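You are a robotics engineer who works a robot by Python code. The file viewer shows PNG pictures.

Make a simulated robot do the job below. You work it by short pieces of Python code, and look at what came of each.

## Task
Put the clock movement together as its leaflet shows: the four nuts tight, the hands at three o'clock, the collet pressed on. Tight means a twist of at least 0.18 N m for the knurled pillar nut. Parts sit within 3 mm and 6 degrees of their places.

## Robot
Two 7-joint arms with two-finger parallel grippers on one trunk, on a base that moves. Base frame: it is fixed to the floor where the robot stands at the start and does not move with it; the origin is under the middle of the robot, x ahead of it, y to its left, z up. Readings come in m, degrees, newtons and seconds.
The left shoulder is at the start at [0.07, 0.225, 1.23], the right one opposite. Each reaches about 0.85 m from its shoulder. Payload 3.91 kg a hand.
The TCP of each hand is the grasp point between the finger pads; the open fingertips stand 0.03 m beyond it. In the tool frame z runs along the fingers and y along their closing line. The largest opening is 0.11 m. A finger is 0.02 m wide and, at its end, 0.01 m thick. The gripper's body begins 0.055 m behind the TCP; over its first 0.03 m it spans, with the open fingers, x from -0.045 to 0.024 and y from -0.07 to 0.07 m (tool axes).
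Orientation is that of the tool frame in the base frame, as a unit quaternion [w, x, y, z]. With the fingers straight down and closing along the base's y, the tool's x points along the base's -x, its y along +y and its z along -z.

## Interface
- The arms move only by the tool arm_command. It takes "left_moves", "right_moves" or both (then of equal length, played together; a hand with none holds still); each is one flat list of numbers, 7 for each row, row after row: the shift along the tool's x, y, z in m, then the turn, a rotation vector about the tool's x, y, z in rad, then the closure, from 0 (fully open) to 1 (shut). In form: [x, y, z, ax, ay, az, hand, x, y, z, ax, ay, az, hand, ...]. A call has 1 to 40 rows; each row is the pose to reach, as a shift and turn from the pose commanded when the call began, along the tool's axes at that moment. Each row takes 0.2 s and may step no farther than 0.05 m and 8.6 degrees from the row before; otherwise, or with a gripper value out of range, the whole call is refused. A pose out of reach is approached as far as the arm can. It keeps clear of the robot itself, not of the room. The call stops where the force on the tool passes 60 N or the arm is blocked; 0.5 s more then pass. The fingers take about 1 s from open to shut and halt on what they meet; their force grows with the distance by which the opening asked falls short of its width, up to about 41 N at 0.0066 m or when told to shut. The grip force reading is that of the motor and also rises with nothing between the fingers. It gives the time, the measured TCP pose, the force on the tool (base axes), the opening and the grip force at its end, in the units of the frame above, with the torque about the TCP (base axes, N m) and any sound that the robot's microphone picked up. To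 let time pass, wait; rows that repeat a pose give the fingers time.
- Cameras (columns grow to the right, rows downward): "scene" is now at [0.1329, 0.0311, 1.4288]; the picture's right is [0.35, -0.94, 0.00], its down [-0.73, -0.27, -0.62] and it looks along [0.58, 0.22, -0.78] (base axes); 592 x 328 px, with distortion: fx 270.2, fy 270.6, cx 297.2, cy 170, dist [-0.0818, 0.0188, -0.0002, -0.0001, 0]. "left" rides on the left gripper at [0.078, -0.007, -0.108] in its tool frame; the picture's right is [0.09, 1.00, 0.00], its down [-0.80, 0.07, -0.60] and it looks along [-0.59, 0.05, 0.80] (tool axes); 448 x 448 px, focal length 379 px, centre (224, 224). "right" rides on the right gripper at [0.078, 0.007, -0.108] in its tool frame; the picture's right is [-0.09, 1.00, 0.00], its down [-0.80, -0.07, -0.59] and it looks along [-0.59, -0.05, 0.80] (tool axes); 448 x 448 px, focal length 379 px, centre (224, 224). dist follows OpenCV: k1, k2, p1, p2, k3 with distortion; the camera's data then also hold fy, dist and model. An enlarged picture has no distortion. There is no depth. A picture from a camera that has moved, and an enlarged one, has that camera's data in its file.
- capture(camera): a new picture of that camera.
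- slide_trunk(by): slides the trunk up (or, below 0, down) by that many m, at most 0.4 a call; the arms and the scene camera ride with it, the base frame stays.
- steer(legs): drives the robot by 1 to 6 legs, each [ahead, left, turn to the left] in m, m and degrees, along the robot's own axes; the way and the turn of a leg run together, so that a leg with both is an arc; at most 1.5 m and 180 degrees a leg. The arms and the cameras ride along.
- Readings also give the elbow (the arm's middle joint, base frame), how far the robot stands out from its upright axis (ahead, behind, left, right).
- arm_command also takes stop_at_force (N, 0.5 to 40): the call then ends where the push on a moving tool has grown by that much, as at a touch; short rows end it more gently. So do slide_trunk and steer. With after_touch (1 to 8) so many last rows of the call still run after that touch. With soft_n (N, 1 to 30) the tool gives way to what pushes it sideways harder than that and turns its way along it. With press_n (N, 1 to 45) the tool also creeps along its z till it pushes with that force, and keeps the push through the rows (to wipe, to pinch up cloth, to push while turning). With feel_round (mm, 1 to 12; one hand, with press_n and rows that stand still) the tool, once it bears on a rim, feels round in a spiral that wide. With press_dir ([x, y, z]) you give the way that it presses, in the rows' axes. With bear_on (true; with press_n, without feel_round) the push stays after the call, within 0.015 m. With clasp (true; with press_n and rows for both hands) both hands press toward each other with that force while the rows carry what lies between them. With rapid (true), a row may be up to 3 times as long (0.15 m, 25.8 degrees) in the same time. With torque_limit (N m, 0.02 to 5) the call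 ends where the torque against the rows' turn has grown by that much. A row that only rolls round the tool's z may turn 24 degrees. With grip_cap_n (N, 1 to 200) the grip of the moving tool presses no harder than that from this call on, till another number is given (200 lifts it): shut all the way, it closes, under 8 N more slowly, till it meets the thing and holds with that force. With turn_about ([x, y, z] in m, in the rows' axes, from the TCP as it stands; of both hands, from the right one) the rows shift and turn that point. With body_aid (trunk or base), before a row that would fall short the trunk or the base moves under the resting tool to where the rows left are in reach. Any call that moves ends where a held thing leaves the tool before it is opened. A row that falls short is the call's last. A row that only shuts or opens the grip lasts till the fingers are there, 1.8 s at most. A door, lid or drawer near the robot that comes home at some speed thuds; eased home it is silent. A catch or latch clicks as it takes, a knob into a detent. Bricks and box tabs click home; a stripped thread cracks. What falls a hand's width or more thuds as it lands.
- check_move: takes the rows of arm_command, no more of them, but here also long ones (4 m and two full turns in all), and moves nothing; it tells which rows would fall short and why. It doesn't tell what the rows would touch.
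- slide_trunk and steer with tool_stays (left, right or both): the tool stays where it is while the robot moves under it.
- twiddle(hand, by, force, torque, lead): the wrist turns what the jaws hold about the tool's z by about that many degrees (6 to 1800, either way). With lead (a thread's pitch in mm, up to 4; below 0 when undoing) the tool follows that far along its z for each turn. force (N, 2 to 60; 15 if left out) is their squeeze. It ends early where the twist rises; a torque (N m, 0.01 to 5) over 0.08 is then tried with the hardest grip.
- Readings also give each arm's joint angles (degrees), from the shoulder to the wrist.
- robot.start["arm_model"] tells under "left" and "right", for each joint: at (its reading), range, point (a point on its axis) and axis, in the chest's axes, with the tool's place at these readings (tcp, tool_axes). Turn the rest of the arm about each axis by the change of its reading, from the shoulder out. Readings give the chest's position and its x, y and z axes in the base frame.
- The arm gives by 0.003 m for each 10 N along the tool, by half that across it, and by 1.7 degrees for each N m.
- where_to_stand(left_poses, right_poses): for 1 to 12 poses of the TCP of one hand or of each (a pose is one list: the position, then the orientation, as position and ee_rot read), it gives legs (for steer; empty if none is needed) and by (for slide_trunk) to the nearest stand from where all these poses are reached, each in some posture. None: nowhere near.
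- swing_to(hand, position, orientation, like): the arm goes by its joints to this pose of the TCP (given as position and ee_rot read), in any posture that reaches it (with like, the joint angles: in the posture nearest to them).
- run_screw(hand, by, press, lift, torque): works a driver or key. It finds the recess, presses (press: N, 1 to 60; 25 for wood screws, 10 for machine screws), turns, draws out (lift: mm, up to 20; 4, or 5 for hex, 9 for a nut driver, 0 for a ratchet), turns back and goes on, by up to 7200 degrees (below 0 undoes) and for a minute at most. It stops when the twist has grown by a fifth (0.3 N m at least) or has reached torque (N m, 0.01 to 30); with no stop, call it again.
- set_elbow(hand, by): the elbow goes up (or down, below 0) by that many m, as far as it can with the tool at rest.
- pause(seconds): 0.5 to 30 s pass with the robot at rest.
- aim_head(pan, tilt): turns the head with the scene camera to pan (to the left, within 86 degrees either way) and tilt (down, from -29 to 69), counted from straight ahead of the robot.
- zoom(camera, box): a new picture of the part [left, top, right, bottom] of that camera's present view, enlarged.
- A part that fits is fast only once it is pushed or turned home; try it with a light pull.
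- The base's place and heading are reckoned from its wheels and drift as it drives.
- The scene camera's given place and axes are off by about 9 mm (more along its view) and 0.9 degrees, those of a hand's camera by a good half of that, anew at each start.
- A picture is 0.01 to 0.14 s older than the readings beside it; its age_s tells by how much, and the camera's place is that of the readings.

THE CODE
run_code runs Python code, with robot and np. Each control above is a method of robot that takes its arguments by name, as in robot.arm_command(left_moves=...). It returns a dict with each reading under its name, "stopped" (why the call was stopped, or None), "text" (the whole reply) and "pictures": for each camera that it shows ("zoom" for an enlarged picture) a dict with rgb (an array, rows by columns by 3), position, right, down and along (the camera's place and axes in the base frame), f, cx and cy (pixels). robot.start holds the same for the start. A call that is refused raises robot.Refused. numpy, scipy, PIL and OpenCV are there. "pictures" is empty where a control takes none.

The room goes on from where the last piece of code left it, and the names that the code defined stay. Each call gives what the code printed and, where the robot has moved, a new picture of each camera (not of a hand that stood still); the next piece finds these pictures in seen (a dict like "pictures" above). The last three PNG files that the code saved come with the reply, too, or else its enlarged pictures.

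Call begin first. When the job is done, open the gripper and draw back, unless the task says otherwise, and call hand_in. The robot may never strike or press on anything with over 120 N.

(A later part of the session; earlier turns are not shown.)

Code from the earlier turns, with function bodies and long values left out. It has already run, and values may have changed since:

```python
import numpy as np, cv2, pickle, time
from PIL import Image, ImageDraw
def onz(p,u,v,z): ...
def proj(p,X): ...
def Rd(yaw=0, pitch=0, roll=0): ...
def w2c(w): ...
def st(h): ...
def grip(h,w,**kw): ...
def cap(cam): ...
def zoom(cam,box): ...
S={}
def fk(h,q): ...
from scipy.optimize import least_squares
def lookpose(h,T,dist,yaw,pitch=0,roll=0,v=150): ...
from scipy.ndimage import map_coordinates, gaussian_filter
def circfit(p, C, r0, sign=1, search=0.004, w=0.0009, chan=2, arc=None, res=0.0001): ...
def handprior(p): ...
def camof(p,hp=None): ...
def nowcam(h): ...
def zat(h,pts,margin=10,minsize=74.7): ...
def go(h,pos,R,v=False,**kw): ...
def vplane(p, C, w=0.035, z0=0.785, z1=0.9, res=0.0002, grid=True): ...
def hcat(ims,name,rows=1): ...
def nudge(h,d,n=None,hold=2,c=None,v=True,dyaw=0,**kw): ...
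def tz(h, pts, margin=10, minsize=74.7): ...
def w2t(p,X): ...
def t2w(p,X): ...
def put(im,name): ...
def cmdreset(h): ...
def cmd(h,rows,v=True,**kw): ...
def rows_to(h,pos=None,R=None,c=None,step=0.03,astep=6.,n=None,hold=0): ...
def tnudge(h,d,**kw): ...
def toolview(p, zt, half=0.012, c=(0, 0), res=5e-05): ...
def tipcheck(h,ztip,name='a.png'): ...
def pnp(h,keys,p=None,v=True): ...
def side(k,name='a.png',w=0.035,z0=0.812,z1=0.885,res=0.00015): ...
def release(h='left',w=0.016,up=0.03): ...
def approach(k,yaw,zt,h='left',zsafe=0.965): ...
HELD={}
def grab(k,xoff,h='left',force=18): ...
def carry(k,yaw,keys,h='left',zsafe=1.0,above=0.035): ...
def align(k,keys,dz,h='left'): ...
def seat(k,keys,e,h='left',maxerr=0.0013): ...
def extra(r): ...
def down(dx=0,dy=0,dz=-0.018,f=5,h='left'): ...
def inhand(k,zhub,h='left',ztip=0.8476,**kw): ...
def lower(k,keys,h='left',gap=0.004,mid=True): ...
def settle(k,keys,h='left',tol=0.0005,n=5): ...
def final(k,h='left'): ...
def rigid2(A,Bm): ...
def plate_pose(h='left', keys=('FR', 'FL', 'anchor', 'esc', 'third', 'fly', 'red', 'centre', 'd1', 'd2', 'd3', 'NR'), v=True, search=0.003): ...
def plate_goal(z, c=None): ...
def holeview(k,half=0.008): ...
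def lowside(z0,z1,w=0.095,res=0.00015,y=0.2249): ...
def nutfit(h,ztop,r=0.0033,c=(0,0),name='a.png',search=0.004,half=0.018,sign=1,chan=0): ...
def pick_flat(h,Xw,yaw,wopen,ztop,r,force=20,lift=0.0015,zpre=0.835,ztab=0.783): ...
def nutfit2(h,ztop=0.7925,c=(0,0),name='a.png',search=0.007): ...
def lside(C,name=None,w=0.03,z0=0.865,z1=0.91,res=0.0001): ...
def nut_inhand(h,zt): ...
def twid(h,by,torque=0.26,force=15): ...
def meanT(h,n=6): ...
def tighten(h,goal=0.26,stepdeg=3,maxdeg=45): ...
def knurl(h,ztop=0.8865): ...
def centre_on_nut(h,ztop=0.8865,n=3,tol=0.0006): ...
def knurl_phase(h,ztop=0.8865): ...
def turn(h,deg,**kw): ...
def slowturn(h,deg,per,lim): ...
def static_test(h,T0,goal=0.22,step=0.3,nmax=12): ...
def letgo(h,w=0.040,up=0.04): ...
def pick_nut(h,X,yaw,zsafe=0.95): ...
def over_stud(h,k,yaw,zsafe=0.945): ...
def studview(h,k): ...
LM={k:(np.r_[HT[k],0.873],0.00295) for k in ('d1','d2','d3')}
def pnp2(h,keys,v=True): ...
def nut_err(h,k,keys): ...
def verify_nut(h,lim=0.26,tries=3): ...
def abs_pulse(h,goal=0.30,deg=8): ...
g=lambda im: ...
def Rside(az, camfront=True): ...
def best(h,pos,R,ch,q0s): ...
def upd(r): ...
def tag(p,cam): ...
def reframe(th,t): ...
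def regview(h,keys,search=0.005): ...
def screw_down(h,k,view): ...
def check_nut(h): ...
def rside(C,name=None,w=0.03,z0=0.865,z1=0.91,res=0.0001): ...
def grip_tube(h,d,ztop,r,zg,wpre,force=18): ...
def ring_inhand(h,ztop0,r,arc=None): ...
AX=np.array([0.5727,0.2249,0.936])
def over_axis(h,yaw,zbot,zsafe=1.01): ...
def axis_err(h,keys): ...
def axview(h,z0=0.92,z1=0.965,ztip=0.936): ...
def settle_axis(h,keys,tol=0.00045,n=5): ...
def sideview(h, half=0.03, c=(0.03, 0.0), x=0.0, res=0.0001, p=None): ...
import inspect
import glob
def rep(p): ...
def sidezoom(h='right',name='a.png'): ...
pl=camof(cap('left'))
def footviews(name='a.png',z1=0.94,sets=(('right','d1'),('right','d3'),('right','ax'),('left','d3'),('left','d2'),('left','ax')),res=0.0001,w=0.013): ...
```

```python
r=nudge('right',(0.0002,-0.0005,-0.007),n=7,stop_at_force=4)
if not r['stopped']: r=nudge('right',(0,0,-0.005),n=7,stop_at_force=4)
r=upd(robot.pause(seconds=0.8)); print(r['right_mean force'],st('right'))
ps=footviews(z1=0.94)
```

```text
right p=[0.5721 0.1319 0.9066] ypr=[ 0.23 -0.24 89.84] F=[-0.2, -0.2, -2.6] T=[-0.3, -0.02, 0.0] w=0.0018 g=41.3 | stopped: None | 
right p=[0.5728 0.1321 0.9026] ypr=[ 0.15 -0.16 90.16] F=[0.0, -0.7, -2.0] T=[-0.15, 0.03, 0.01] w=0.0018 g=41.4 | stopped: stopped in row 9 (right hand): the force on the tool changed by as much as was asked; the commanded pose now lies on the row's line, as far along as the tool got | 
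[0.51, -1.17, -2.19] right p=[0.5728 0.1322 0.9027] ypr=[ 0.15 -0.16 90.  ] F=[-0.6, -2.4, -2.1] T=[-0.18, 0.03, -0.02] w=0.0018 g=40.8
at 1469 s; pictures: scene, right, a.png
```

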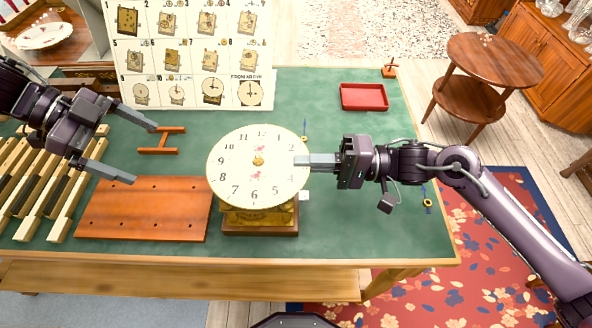

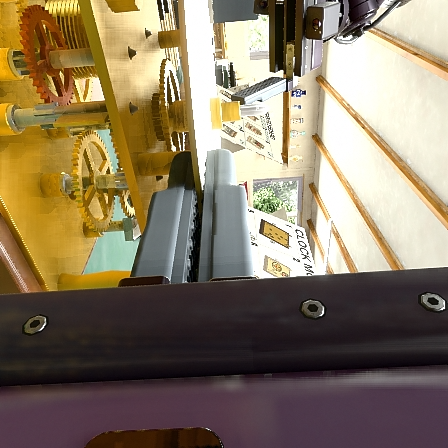

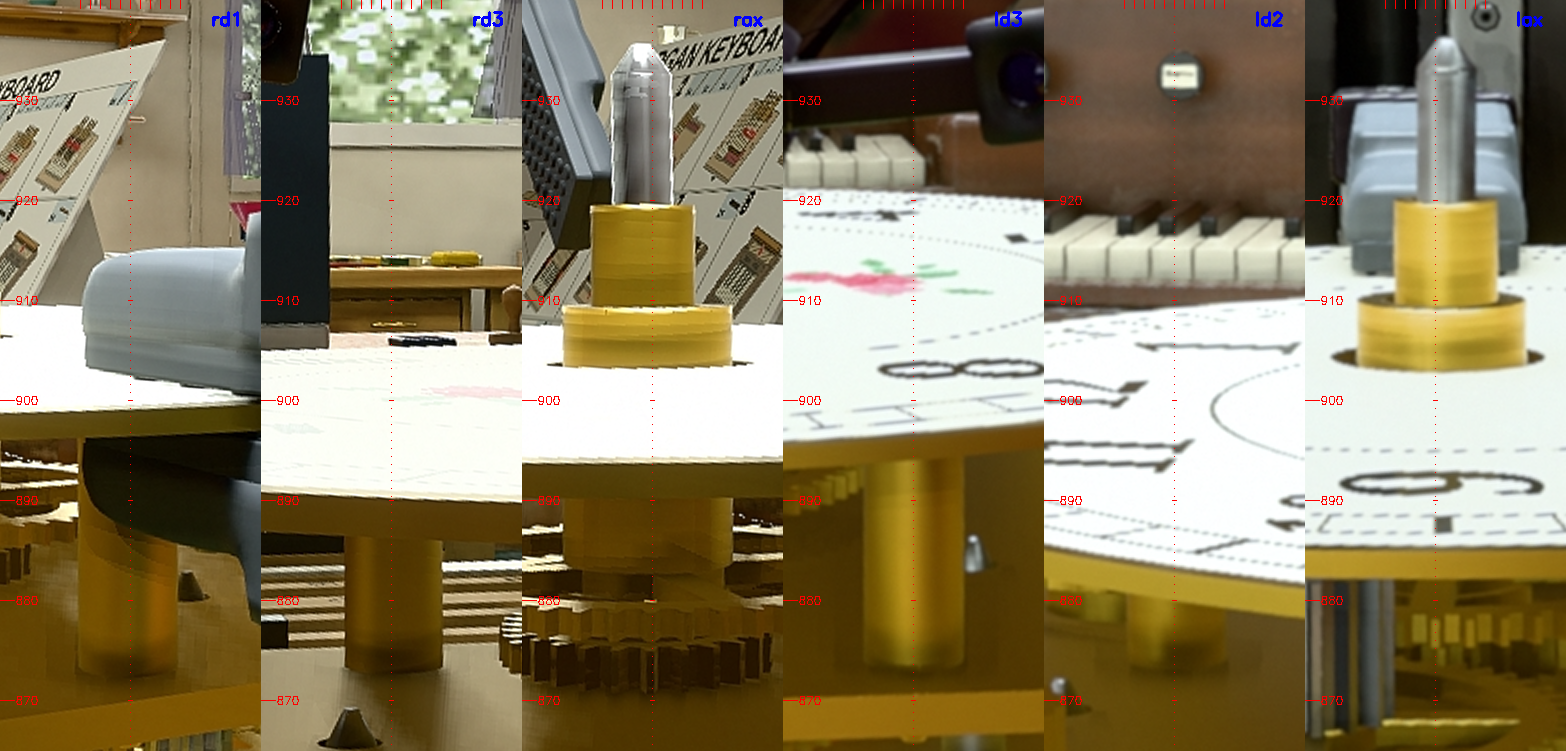

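```python
r=grip('right',0.015); r=upd(robot.pause(seconds=0.8)); print(r['right_mean force'],st('right'))
r=nudge('right',(0,-0.05,0),n=12,stop_at_force=4)
upd(robot.pause(seconds=0.5)); cmdreset('right')
ps=footviews(z1=0.94,sets=(('right','d1'),('right','d3'),('right','d2'),('right','ax'),('left','d3'),('left','d2'),('left','ax')),w=0.012)
```

```text
right p=[0.5718 0.132  0.9027] ypr=[ 0.15 -0.16 90.  ] F=[0.6, -0.9, -0.1] T=[-0.03, 0.03, -0.03] w=0.0148 g=0.0 | stopped: None | 
[-0.28, 0.3, -0.23] right p=[0.572  0.1317 0.9025] ypr=[ 0.23 -0.08 89.84] F=[-0.1, 0.5, 0.4] T=[0.01, 0.01, 0.02] w=0.0148 g=0.0
right p=[0.5734 0.0822 0.9023] ypr=[ 0.23 -0.08 89.84] F=[0.2, 0.6, -0.4] T=[0.0, 0.02, 0.0] w=0.0148 g=0.0 | stopped: None |
at 1474 s; pictures: scene, right, a.png
```

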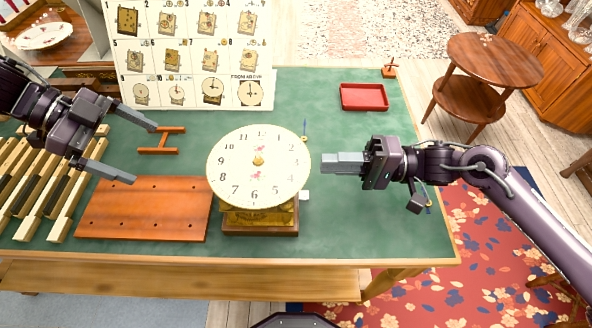

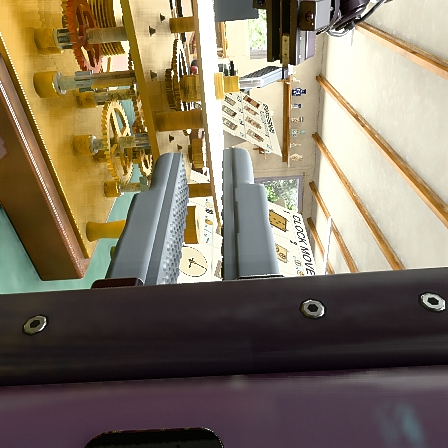

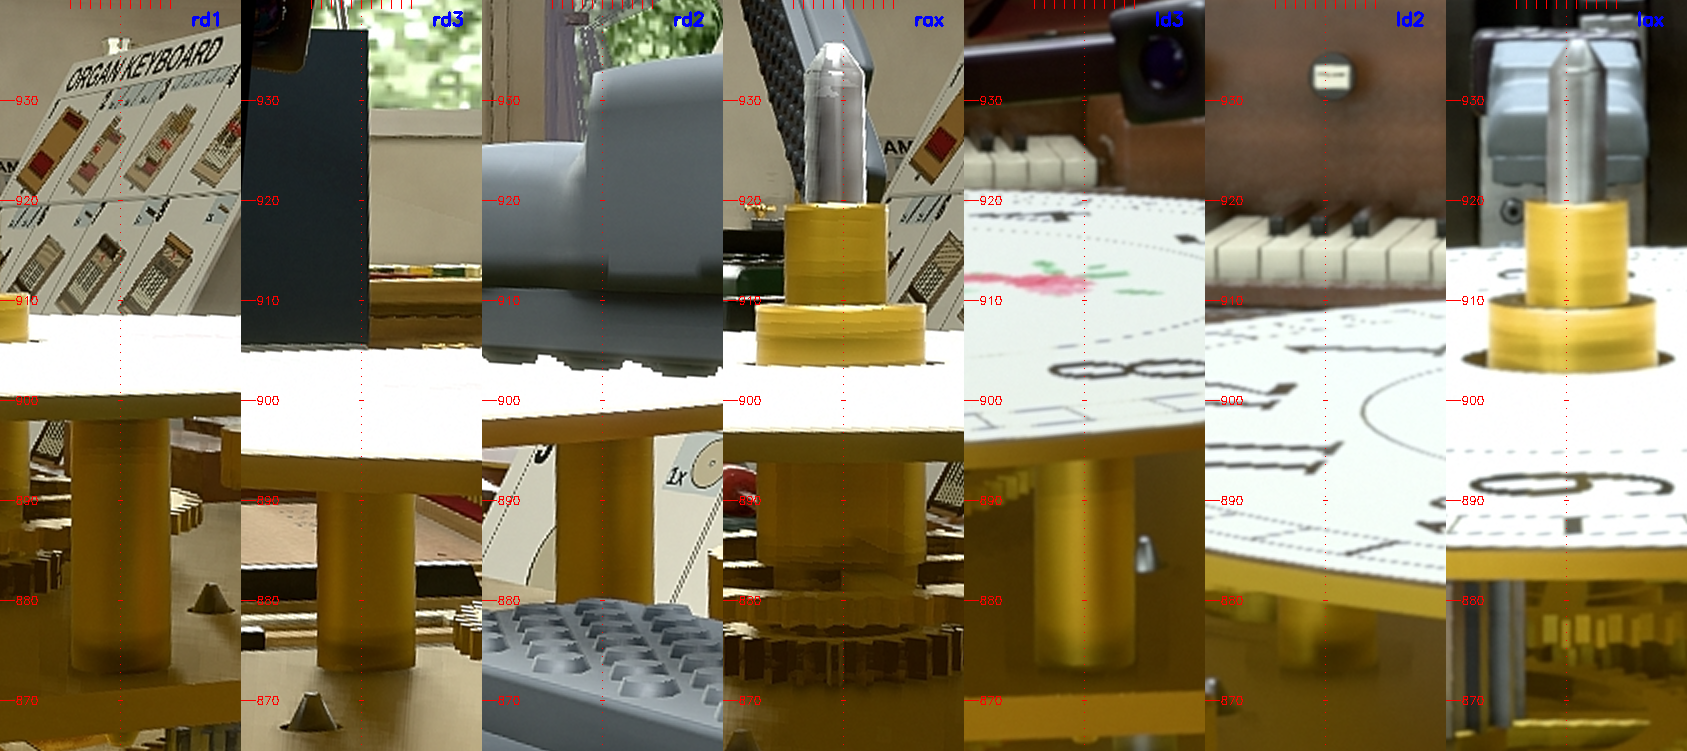

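```python
r=go('right',(0.573,0.0,0.97),Rside(90),step=0.02,v=True)
p=zoom('scene',[120,66,280,112]); a=np.asarray(p['rgb'])
print(a.shape)
ims=[np.asarray(zoom('scene',b)['rgb']) for b in ([160,70,200,110],[195,68,235,108],[230,72,270,112])]
hcat(ims,'a.png')
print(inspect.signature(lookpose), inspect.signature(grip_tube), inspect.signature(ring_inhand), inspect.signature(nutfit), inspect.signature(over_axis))
```

```text
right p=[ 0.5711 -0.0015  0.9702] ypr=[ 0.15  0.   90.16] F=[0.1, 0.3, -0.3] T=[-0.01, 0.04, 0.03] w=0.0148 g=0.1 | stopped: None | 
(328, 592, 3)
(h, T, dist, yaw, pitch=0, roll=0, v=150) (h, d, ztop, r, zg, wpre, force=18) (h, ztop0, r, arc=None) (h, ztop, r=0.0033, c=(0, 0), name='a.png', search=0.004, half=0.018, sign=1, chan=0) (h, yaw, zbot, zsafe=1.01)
at 1477 s; pictures: scene, right, a.png
```

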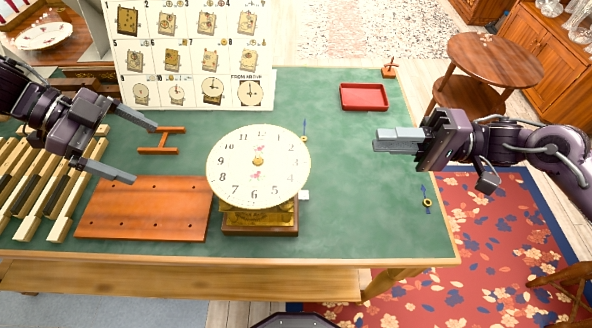

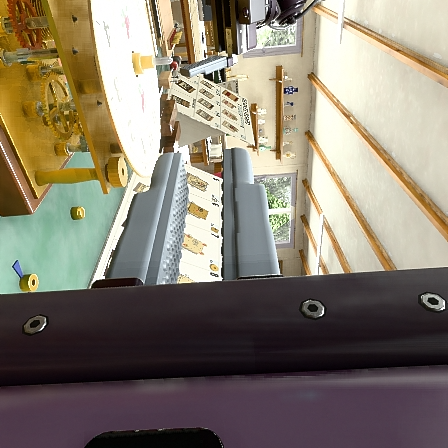

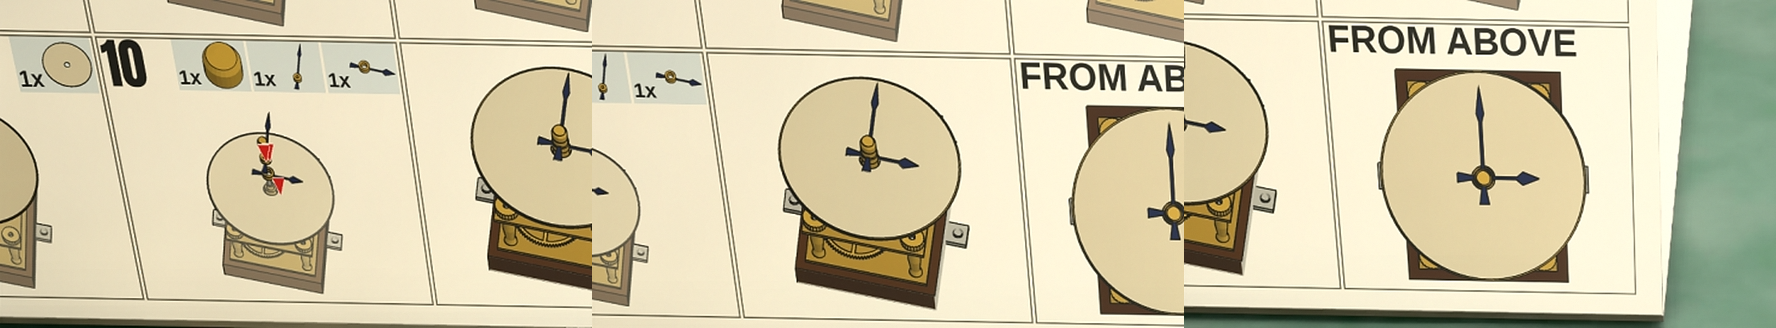

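```python
r=go('right',(0.56,-0.08,1.0),Rside(90),step=0.03,v=True)
r=go('right',(0.555,-0.12,1.0),Rd(80),step=0.03,v=True)
print(S['right_joint angles'],S['right_elbow'])
if r:
    r=go('right',(0.555,-0.133,0.90),Rd(180),c=w2c(0.034),step=0.03,v=True)
    print(S['right_joint angles'],S['right_elbow'])
```

```text
right p=[ 0.559  -0.0796  0.9981] ypr=[ 0.15 -0.16 90.32] F=[0.7, 0.2, -0.1] T=[0.02, 0.01, 0.01] w=0.0148 g=0.1 | stopped: None | 
right p=[ 0.5535 -0.1215  0.9993] ypr=[79.76  0.07 -0.09] F=[-0.3, 0.0, 0.3] T=[0.0, 0.02, 0.0] w=0.0148 g=0.1 | stopped: None | 
[150.7, 56.0, -133.1, 118.8, -84.7, 31.6, 62.6] [0.326, -0.3268, 1.2543]
right p=[ 0.5543 -0.1323  0.9012] ypr=[-179.76   -0.     -0.11] F=[0.0, 0.3, 0.7] T=[0.02, 0.01, 0.03] w=0.0339 g=0.1 | stopped: None | 
[140.4, 59.9, -139.7, 121.4, -74.0, 17.9, -36.2] [0.339, -0.3408, 1.219]
at 1489 s; pictures: scene, right
```

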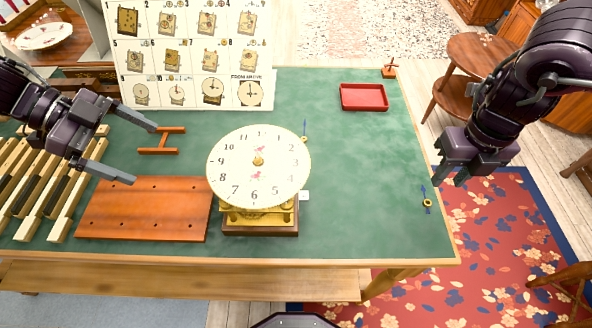

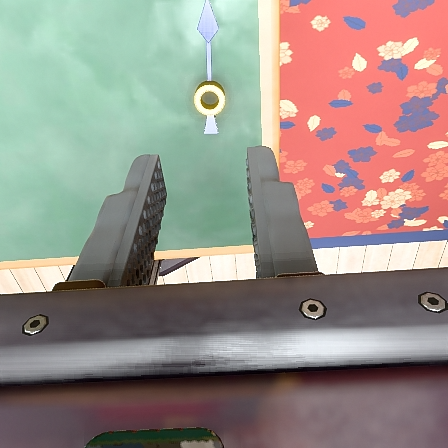

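```python
HH=np.array([0.555,-0.133,0.787])
pa=zat('right',[HH+[0.012,0.012,0],HH-[0.012,0.012,0]],margin=10)
r=go('right',(0.565,-0.133,0.835),Rd(180),step=0.02,v=True)
pb=zat('right',[HH+[0.012,0.012,0],HH-[0.012,0.012,0]],margin=10)
pc=zat('right',[HH+[0.06,0.0,0],HH-[0.03,0.0,0]],margin=10)
hcat([np.asarray(pa['rgb']),np.asarray(pb['rgb']),np.asarray(pc['rgb'])],'a.png')
for z in (0.786,0.787,0.788,0.789,0.79):
    o=[circfit(p,np.r_[HH[:2],z],0.0055,sign=1,search=0.005,chan=0) for p in (pa,pb)]
    print(z,[(x[0][:2].round(4),round(x[1]*1000,2),round(x[2]*1000,3)) for x in o])
```

```text
right p=[ 0.565  -0.1331  0.8348] ypr=[-179.99    0.      0.  ] F=[0.1, -0.1, -0.4] T=[-0.02, -0.02, 0.01] w=0.0339 g=0.1 | stopped: None | 
0.786 [(array([ 0.5552, -0.1328]), np.float64(5.53), 0.026), (array([ 0.555 , -0.1335]), np.float64(5.53), 0.024)]
0.787 [(array([ 0.5555, -0.1328]), np.float64(5.5), 0.026), (array([ 0.5555, -0.1336]), np.float64(5.49), 0.001)]
0.788 [(array([ 0.5559, -0.1329]), np.float64(5.48), 0.025), (array([ 0.5561, -0.1337]), np.float64(5.46), 0.025)]
0.789 [(array([ 0.5562, -0.133 ]), np.float64(5.45), 0.025), (array([ 0.5566, -0.1338]), np.float64(5.42), 0.023)]
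0.79 [(array([ 0.5565, -0.133 ]), np.float64(5.43), 0.026), (array([ 0.5572, -0.1339]), np.float64(5.38), 0.024)]
at 1491 s; pictures: scene, right, a.png
```

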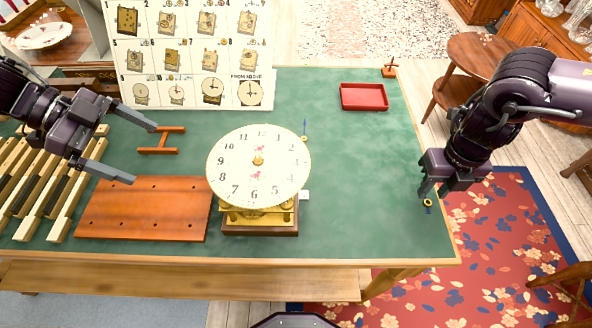

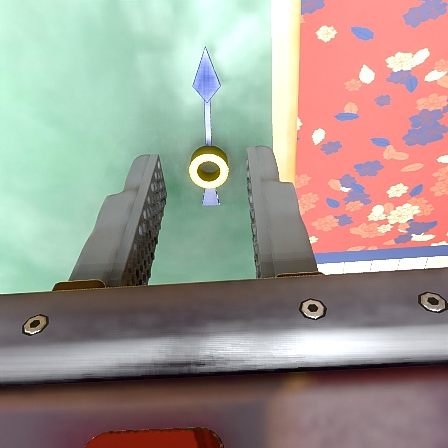

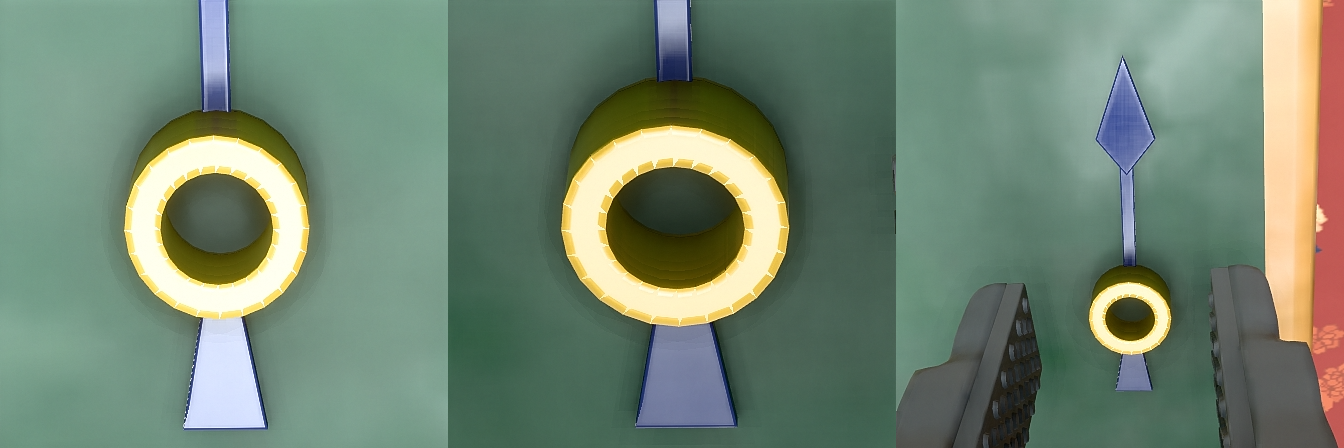

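```python
tip=onz(pc,(1123-896,56),0.781); tail=onz(pc,(1134.5-896,390),0.781)
print(tip,tail,np.degrees(np.arctan2(tip[1]-tail[1],tip[0]-tail[0])))
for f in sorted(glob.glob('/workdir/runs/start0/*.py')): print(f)
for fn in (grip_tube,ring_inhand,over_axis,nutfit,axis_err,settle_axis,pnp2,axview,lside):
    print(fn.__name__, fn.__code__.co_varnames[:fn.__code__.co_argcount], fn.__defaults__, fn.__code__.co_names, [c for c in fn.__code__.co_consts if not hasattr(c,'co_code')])
print(HELD)
```

```text
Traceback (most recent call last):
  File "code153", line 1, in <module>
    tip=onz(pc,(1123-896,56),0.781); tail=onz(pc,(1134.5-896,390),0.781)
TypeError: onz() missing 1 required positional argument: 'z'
at 1491 s; pictures: none, as the robot has not moved
```

```python
tip=onz(pc,1123-896,56,0.781); tail=onz(pc,1134.5-896,390,0.781)
print(tip,tail,np.degrees(np.arctan2(tip[1]-tail[1],tip[0]-tail[0])))
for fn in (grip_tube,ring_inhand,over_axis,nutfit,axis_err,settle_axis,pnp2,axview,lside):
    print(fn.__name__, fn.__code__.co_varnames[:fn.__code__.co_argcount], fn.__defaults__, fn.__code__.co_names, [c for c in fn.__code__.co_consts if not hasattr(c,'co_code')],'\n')
print(HELD)
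```

```text
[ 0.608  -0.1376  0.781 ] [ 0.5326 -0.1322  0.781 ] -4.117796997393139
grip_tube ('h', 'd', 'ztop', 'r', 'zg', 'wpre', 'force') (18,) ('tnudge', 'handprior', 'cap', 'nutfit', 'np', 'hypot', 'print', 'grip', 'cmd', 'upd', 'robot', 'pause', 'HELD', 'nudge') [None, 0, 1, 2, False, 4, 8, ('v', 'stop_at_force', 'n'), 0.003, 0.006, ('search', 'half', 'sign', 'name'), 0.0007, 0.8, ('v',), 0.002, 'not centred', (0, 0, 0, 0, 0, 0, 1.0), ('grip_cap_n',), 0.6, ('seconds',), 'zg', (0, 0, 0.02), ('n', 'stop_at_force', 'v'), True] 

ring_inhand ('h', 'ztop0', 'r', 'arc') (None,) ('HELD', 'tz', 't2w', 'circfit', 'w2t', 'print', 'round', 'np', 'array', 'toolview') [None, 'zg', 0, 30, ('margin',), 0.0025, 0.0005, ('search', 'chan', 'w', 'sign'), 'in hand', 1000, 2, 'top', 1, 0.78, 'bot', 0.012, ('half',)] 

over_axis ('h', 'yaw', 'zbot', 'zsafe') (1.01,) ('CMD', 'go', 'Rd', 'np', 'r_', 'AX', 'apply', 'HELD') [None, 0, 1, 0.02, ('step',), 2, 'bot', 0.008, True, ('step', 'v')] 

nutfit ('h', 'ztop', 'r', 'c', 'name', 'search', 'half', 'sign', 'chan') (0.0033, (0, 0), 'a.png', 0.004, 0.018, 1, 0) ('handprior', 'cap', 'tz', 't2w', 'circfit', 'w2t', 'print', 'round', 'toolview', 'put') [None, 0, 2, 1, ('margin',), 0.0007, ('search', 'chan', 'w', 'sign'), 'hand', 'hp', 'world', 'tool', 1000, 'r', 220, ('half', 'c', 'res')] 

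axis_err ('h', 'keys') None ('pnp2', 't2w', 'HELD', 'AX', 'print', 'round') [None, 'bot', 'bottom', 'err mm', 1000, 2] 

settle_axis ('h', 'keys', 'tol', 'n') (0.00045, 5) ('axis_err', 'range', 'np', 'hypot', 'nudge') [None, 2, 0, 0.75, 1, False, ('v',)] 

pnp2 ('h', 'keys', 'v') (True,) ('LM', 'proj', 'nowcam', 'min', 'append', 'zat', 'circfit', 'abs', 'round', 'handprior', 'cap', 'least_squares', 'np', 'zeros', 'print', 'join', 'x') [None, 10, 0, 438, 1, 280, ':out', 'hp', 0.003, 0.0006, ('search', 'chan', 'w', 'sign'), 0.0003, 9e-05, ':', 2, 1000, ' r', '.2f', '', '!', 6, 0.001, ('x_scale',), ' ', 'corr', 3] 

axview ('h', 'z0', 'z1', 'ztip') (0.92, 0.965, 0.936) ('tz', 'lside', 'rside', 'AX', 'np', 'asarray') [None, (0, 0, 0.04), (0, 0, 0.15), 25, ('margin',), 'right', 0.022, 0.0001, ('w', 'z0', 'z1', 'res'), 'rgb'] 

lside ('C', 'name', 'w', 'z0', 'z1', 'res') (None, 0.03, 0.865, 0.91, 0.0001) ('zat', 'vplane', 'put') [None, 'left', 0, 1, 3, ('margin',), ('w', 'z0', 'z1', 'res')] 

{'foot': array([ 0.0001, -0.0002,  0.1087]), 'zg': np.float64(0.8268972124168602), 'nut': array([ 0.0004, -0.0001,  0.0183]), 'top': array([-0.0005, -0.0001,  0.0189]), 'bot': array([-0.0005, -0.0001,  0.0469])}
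at 1491 s; pictures: none, as the robot has not moved
```

```python
r=go('right',(0.5565,-0.1338,0.826),Rd(175.9),step=0.005,v=True)
d,wd,im=nutfit('right',0.789,r=0.00545,sign=1,half=0.014); print(d)
r=tnudge('right',(d[0],d[1],0.826-0.8122),n=7,stop_at_force=4); upd(robot.pause(seconds=0.5))
d,wd,im=nutfit('right',0.789,r=0.00545,sign=1,half=0.02); print(d)
```

```text
right p=[ 0.555  -0.1341  0.8259] ypr=[175.89  -0.11   0.12] F=[0.3, 0.1, 0.3] T=[-0.01, 0.01, -0.03] w=0.0339 g=0.1 | stopped: None | 
hand [ 0.5558 -0.1343  0.8259] world [ 0.5555 -0.1332  0.789 ] tool [-0.35 -1.05 36.9 ] r 5.43 0.02
[-0.0004 -0.001   0.0369]
right p=[ 0.5561 -0.1326  0.8131] ypr=[175.89  -0.11   0.12] F=[0.2, 0.3, 0.2] T=[-0.01, 0.01, 0.01] w=0.0339 g=0.1 | stopped: None | 
hand [ 0.556  -0.1343  0.8128] world [ 0.5565 -0.1337  0.789 ] tool [ 0.43 -0.66 23.76] r 5.45 0.02
[ 0.0004 -0.0007  0.0238]
at 1495 s; pictures: scene, right, a.png
```

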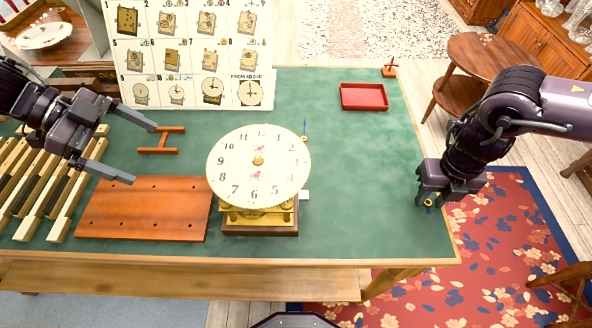

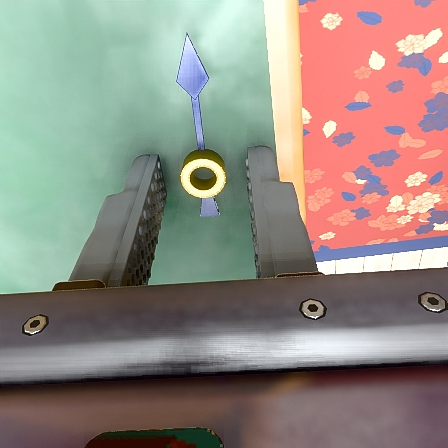

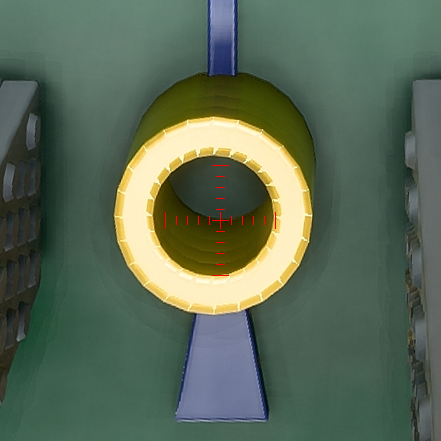

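```python
r=tnudge('right',(0.0002,-0.0005,0.0008),n=1,stop_at_force=4)
r=grip('right',0.024); r=cmd('right',[0,0,0,0,0,0,1.0],grip_cap_n=18); upd(robot.pause(seconds=0.8)); print(st('right'))
HELD['zg']=handprior(cap('right'))[0][2]; print(HELD['zg'])
r=nudge('right',(0,0,0.02),n=5); upd(robot.pause(seconds=0.5))
ztool=HELD['zg']-0.789
p=tz('right',[[0,0,ztool]],margin=30)
X,rr,e=circfit(p,t2w(p,[0,0,ztool]),0.00545,search=0.0025,chan=0,w=0.0005,sign=1); HELD['top']=w2t(p,X); HELD['bot']=HELD['top']+[0,0,0.009]; print(HELD['top'],rr,e)
p2=tz('right',[[0.055,0,ztool+0.008],[-0.025,0,ztool+0.008]],margin=10)
hcat([toolview(p,ztool,half=0.012),toolview(p2,ztool+0.008,half=0.042,c=(0.014,0),res=0.000175)],'a.png')
```

```text
right p=[ 0.5564 -0.1339  0.8108] ypr=[175.89  -0.11   0.12] F=[1.2, -1.1, -0.1] T=[0.0, 0.02, 0.0] w=0.0339 g=0.1 | stopped: None | 
right p=[ 0.5575 -0.1312  0.811 ] ypr=[175.89   0.35   0.1 ] F=[-0.9, 0.5, 0.1] T=[-0.02, -0.01, -0.03] w=0.0238 g=0.1 | stopped: None | 
right p=[ 0.557  -0.1317  0.8115] ypr=[175.89   0.23  -0.01] F=[0.1, -0.2, 1.2] T=[0.02, 0.0, -0.01] w=0.017 g=15.7 | stopped: None | 
right p=[ 0.557  -0.1317  0.8115] ypr=[175.89   0.23  -0.01] F=[0.4, 0.2, 0.0] T=[0.02, -0.03, -0.02] w=0.017 g=16.5
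0.8113852850999503
right p=[ 0.5551 -0.1334  0.8312] ypr=[175.89   0.11  -0.  ] F=[-0.2, 0.2, 0.2] T=[0.01, 0.01, -0.03] w=0.017 g=15.9 | stopped: None | 
[-0.0002 -0.      0.0224] 0.005460990778252121 1.6948344533032157e-05
at 1501 s; pictures: scene, right, a.png
```

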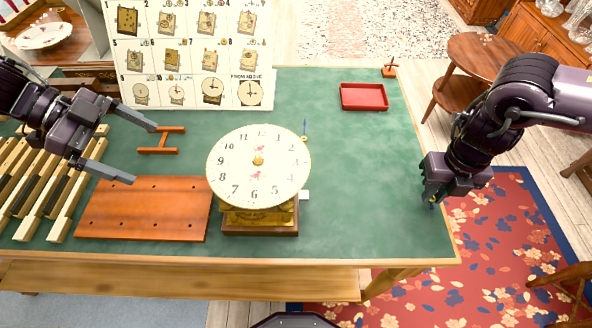

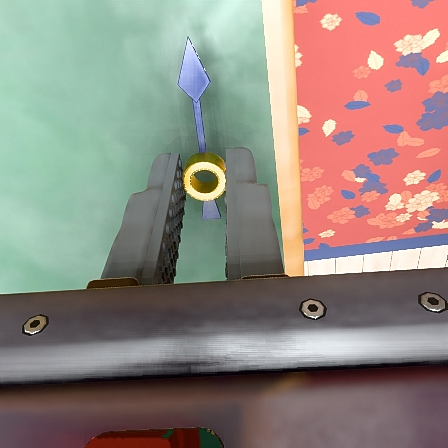

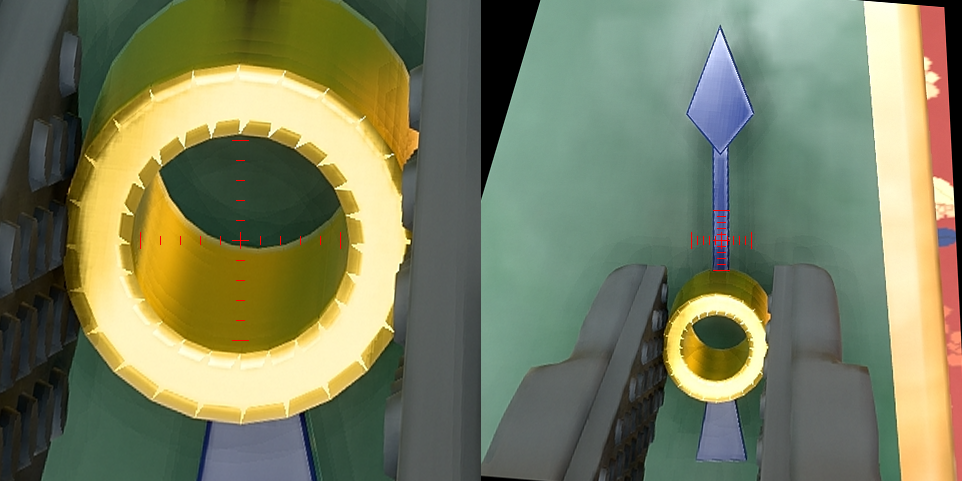

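```python
r=go('right',(0.556,-0.133,0.93),Rd(175.9),step=0.02,v=True)
r=upd(robot.slide_trunk(by=0.05,tool_stays='both')); print(r['stopped'],S['chest position']); upd(robot.pause(seconds=0.5)); cmdreset('left');cmdreset('right')
r=go('right',(0.56,-0.06,1.0),Rd(140),step=0.02,v=True)
r=go('right',(AX[0]-0.0005,AX[1],1.0),Rd(90),step=0.02,v=True)
print(S['right_joint angles'],S['right_elbow'])
r=go('right',(AX[0]-0.0005,AX[1],0.975),Rd(90),step=0.008,v=True)
def hview(h='right',z0=0.895,z1=0.965,name='a.png',C=None):
    p=tz(h,[[0,0,0.02],[0,0,handprior(cap(h))[0][2]-0.904]],margin=25)
    s=(lside if h=='right' else rside)(np.r_[AX[:2],0.92],w=0.022,z0=z0,z1=z1,res=0.0001)
    s=s if isinstance(s,np.ndarray) else s[-1] if isinstance(s[-1],np.ndarray) else s[0]
    hcat([np.array(Image.fromarray(np.asarray(p['rgb'])).resize((700,700),Image.LANCZOS)),s],name); return p
p=hview()
```

```text
right p=[ 0.5562 -0.1326  0.9311] ypr=[175.89   0.11  -0.  ] F=[0.1, -0.1, 0.4] T=[-0.05, 0.0, -0.02] w=0.017 g=16.3 | stopped: None | 
None [0.1622, 0.1557, 1.1562]
right p=[ 0.5609 -0.0578  1.    ] ypr=[140.12  -0.04  -0.11] F=[-0.1, -0.2, 0.0] T=[-0.01, 0.02, -0.02] w=0.017 g=16.0 | stopped: None | 
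right p=[0.5752 0.223  0.9997] ypr=[89.99 -0.08  0.24] F=[-0.3, -0.3, -0.3] T=[-0.02, 0.01, 0.0] w=0.017 g=15.8 | stopped: None | 
[123.4, 2.1, -107.3, 93.2, -70.7, 32.4, 92.0] [0.4819, -0.0815, 1.3167]
right p=[0.5718 0.2272 0.9765] ypr=[89.82 -0.   -0.16] F=[0.1, -0.5, -0.3] T=[-0.01, 0.0, -0.01] w=0.017 g=16.0 | stopped: None |
at 1513 s; pictures: scene, right, a.png
```

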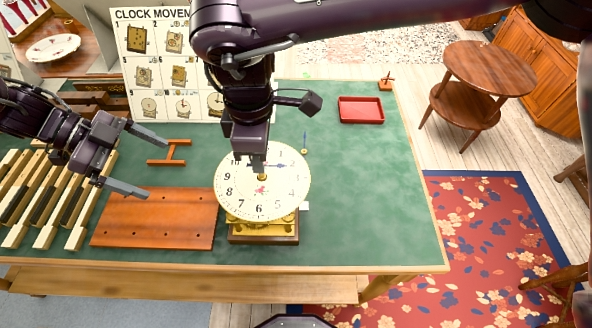

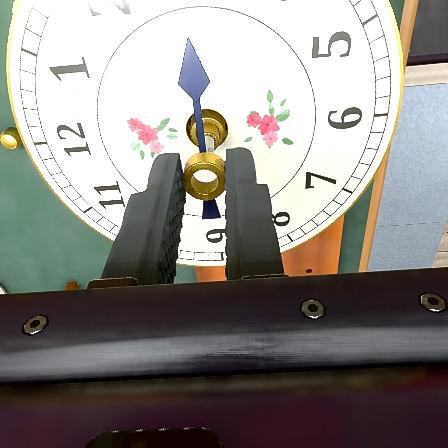

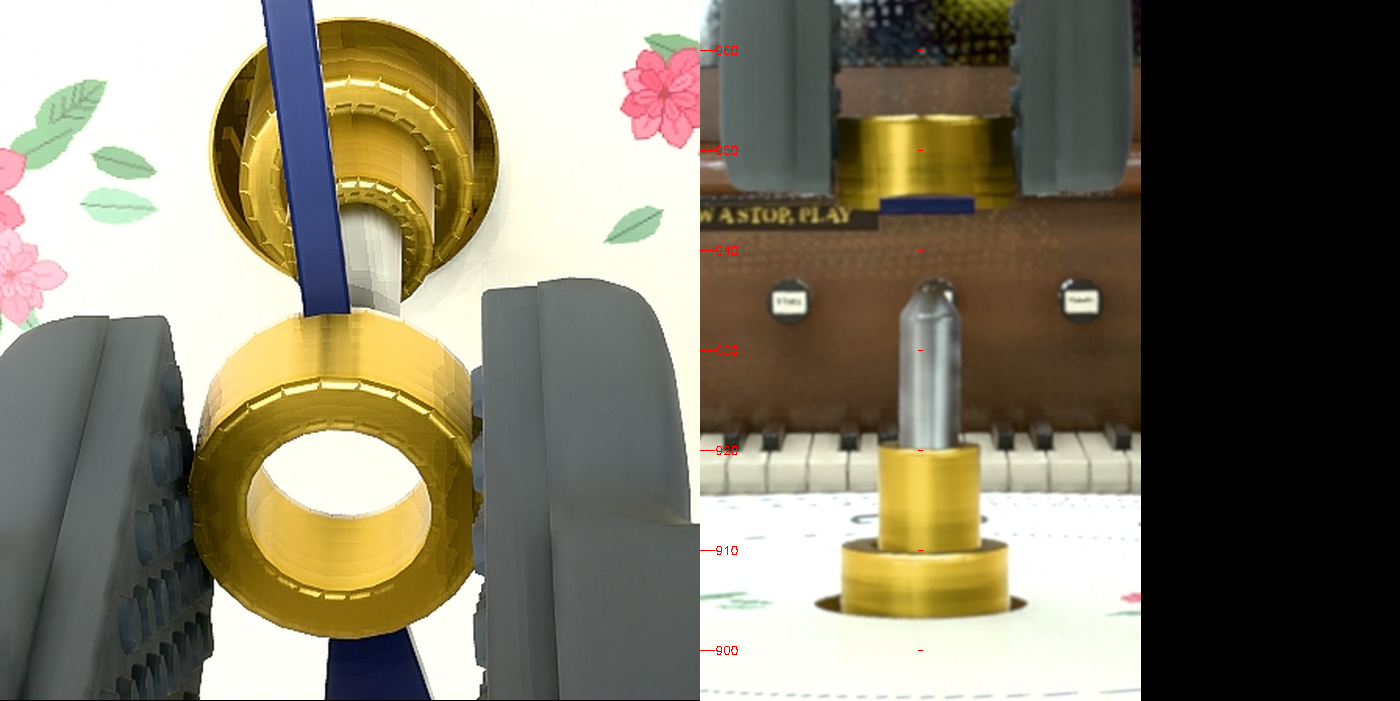

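```python
def ringfit(h,zt,r0=None,p=None,c0=(0,0),v=True):
    # thin printed ring of the dial, in the tool frame; with r0 given the depth is fitted too
    if p is None: p=camof(zoom(h,[70,0,350,280]))
    g=gaussian_filter(np.asarray(p['rgb']).astype(float).mean(2),0.6)
    x=np.array([c0[0],c0[1],zt,r0 or 0.054]); 
    for it,wd in enumerate((0.004,0.0015,0.001)):
        th=np.radians(np.arange(-125,126,2.)); s=np.linspace(-wd,wd,81)
        P=np.stack([x[0]+(x[3]+s)[None]*np.cos(th)[:,None],x[1]+(x[3]+s)[None]*np.sin(th)[:,None],np.full((len(th),81),x[2])],-1)
        uv=proj(p,t2w(p,P)); pr=map_coordinates(g,[uv[...,1],uv[...,0]],order=3,mode='nearest')
        obs=[]
        for i in range(len(th)):
            if uv[i].min()<2 or uv[i].max()>445: continue
            q=pr[i]; base=np.median(q); k=q.argmin()
            if base<170 or base-q[k]<20 or k<6 or k>74 or min(q[0],q[-1])<base-25: continue
            wgt=np.clip(base-q-0.3*(base-q[k]),0,None); obs.append((uv[i]*wgt[:,None]).sum(0)/wgt.sum())
        obs=np.array(obs); t,R=p['hp']
        o=(p['position']-t)@R; D=((obs[:,0:1]-p['cx'])/p['f']*p['right']+(obs[:,1:2]-p['cy'])/p['f']*p['down']+p['along'])@R
        def f(y):
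            z,r=(y[2],r0) if r0 else (zt,y[2])
            Q=o+D*((z-o[2])/D[:,2])[:,None]; return (np.hypot(Q[:,0]-y[0],Q[:,1]-y[1])-r)*1000
        so=least_squares(f,[x[0],x[1],x[2] if r0 else x[3]],loss='soft_l1',f_scale=0.1,x_scale=0.001)
        x=np.array([so.x[0],so.x[1],so.x[2] if r0 else zt,r0 or so.x[2]])
    if v: print('ring tool mm',(x*1000).round(2),'n',len(obs),'rms',so.fun.std().round(3))
    return x,p
x,pr_=ringfit('right',0.0712)
pz=tz('right',[[0,0,0.0557]],margin=30)
for zt,r_,arc in ((0.0712,0.01045,(-190,10)),(0.0657,0.0084,(-190,10)),(0.0557,0.0051,(-190,10))):
    X,rr,e=circfit(pz,t2w(pz,[-0.001,0,zt]),r_,sign=0,search=0.002,w=0.0004,chan=0,arc=arc); print(zt,(w2t(pz,X)*1000).round(2),round(rr*1000,2),round(e*1000,3))
hcat([toolview(pz,0.0557,half=0.012),toolview(pz,0.0657,half=0.012),toolview(pz,0.0712,half=0.012)],'a.png')
```

```text
ring tool mm [ 1.15 -0.7  71.2  53.77] n 126 rms 0.029
0.0712 [ 1.05 -0.56 71.2 ] 10.49 0.032
0.0657 [ 0.94 -0.34 65.7 ] 8.4 0.074
0.0557 [ 1.34  0.59 55.69] 4.86 0.067
at 1513 s; pictures: a.png
```

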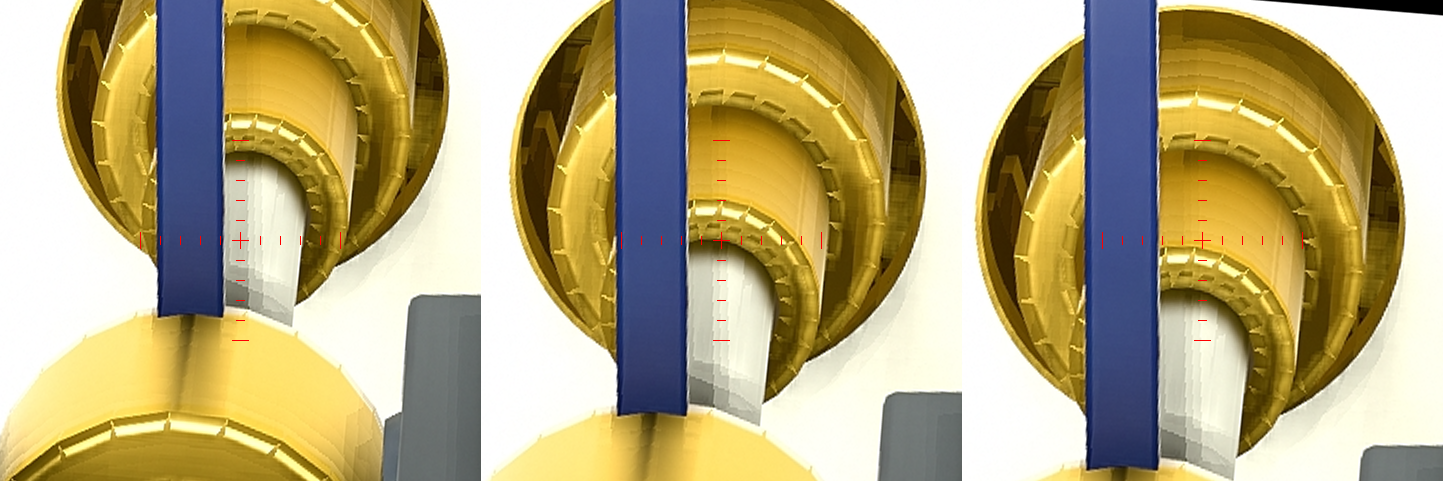

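```python
RR=0.05377; OFF=np.array([-0.00085,-0.00015,0])
def dial_err(h,off=None,v=True):
    zt=handprior(cap(h))[0][2]-0.9048
    x,p=ringfit(h,zt,RR,v=False); o=(OFF if off is None else off)@p['hp'][1]
    e=x[:3]+o-HELD['bot']
    if v: print('err tool mm',(e[:2]*1000).round(2),'bottom above dial',round(e[2]*1000,2))
    return e
def dial_settle(h,tol=0.0003,n=6,off=None):
    for i in range(n):
        e=dial_err(h,off)
        if np.hypot(*e[:2])<tol: break
        tnudge(h,(0.75*e[0],0.75*e[1],0),n=1,v=False,stop_at_force=4); upd(robot.pause(seconds=0.5))
    return e
e=dial_err('right')
r=tnudge('right',(e[0],e[1],0.005),n=3,stop_at_force=3.5); upd(robot.pause(seconds=0.5))
e=dial_err('right')
r=tnudge('right',(e[0],e[1],e[2]-0.0155-0.003),n=8,stop_at_force=3.5); upd(robot.pause(seconds=0.5))
e=dial_settle('right'); p=hview(z1=0.95)
```

```text
err tool mm [1.47 0.2 ] bottom above dial 39.83
right p=[0.5715 0.225  0.9711] ypr=[89.82 -0.   -0.16] F=[-0.4, -0.2, -0.2] T=[0.04, -0.01, -0.05] w=0.017 g=16.2 | stopped: None | 
err tool mm [ 0.05 -0.16] bottom above dial 35.27
right p=[0.5732 0.2246 0.9552] ypr=[89.82 -0.   -0.16] F=[0.4, 0.1, -0.1] T=[0.04, 0.04, -0.01] w=0.017 g=16.0 | stopped: None | 
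err tool mm [-0.53  0.02] bottom above dial 18.74
err tool mm [-0.54  0.03] bottom above dial 18.77
err tool mm [0.07 0.34] bottom above dial 18.22
err tool mm [0.07 0.35] bottom above dial 18.25
err tool mm [ 0.15 -0.53] bottom above dial 18.84
err tool mm [ 0.16 -0.54] bottom above dial 18.85
at 1525 s; pictures: scene, right, a.png
```

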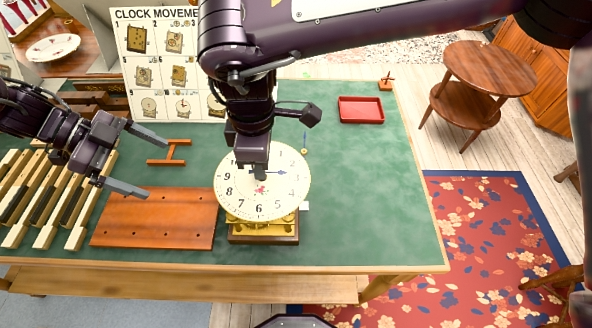

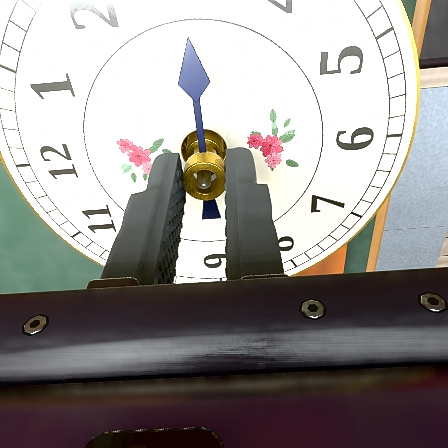

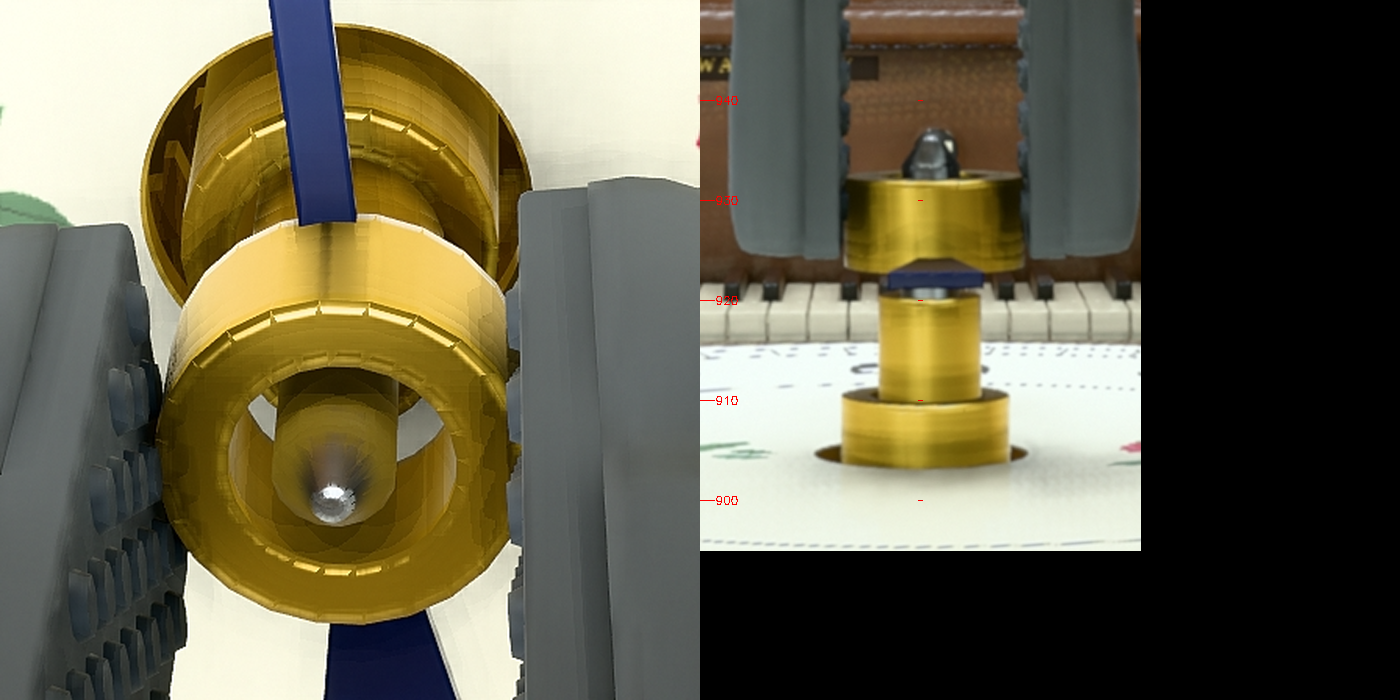

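```python
e=dial_err('right')
r=tnudge('right',(0.6*e[0],0.6*e[1],0.006),n=7,stop_at_force=3.5); r_=upd(robot.pause(seconds=0.6)); print(r_['right_mean force'])
e=dial_err('right')
if not r['stopped'] and e[2]<0.0145:
    r=tnudge('right',(0.6*e[0],0.6*e[1],e[2]-0.0055+0.0007),n=10,stop_at_force=3.5); r_=upd(robot.pause(seconds=0.6)); print(r_['right_mean force'])
    e=dial_err('right')
p=hview(z1=0.95)
```

```text
err tool mm [ 0.16 -0.55] bottom above dial 18.85
right p=[0.5721 0.2239 0.948 ] ypr=[89.82 -0.   -0.16] F=[0.8, 0.2, -0.6] T=[-0.02, 0.01, 0.02] w=0.017 g=15.9 | stopped: None | 
[-0.11, -0.25, -0.11]
err tool mm [0.27 0.13] bottom above dial 12.29
right p=[0.5714 0.2242 0.9422] ypr=[89.82 -0.   -0.16] F=[-0.7, 0.5, 0.8] T=[0.0, 0.01, 0.02] w=0.017 g=16.6 | stopped: None | 
[-0.54, -0.14, 0.85]
err tool mm [-0.55  0.36] bottom above dial 5.82
at 1531 s; pictures: scene, right, a.png
```

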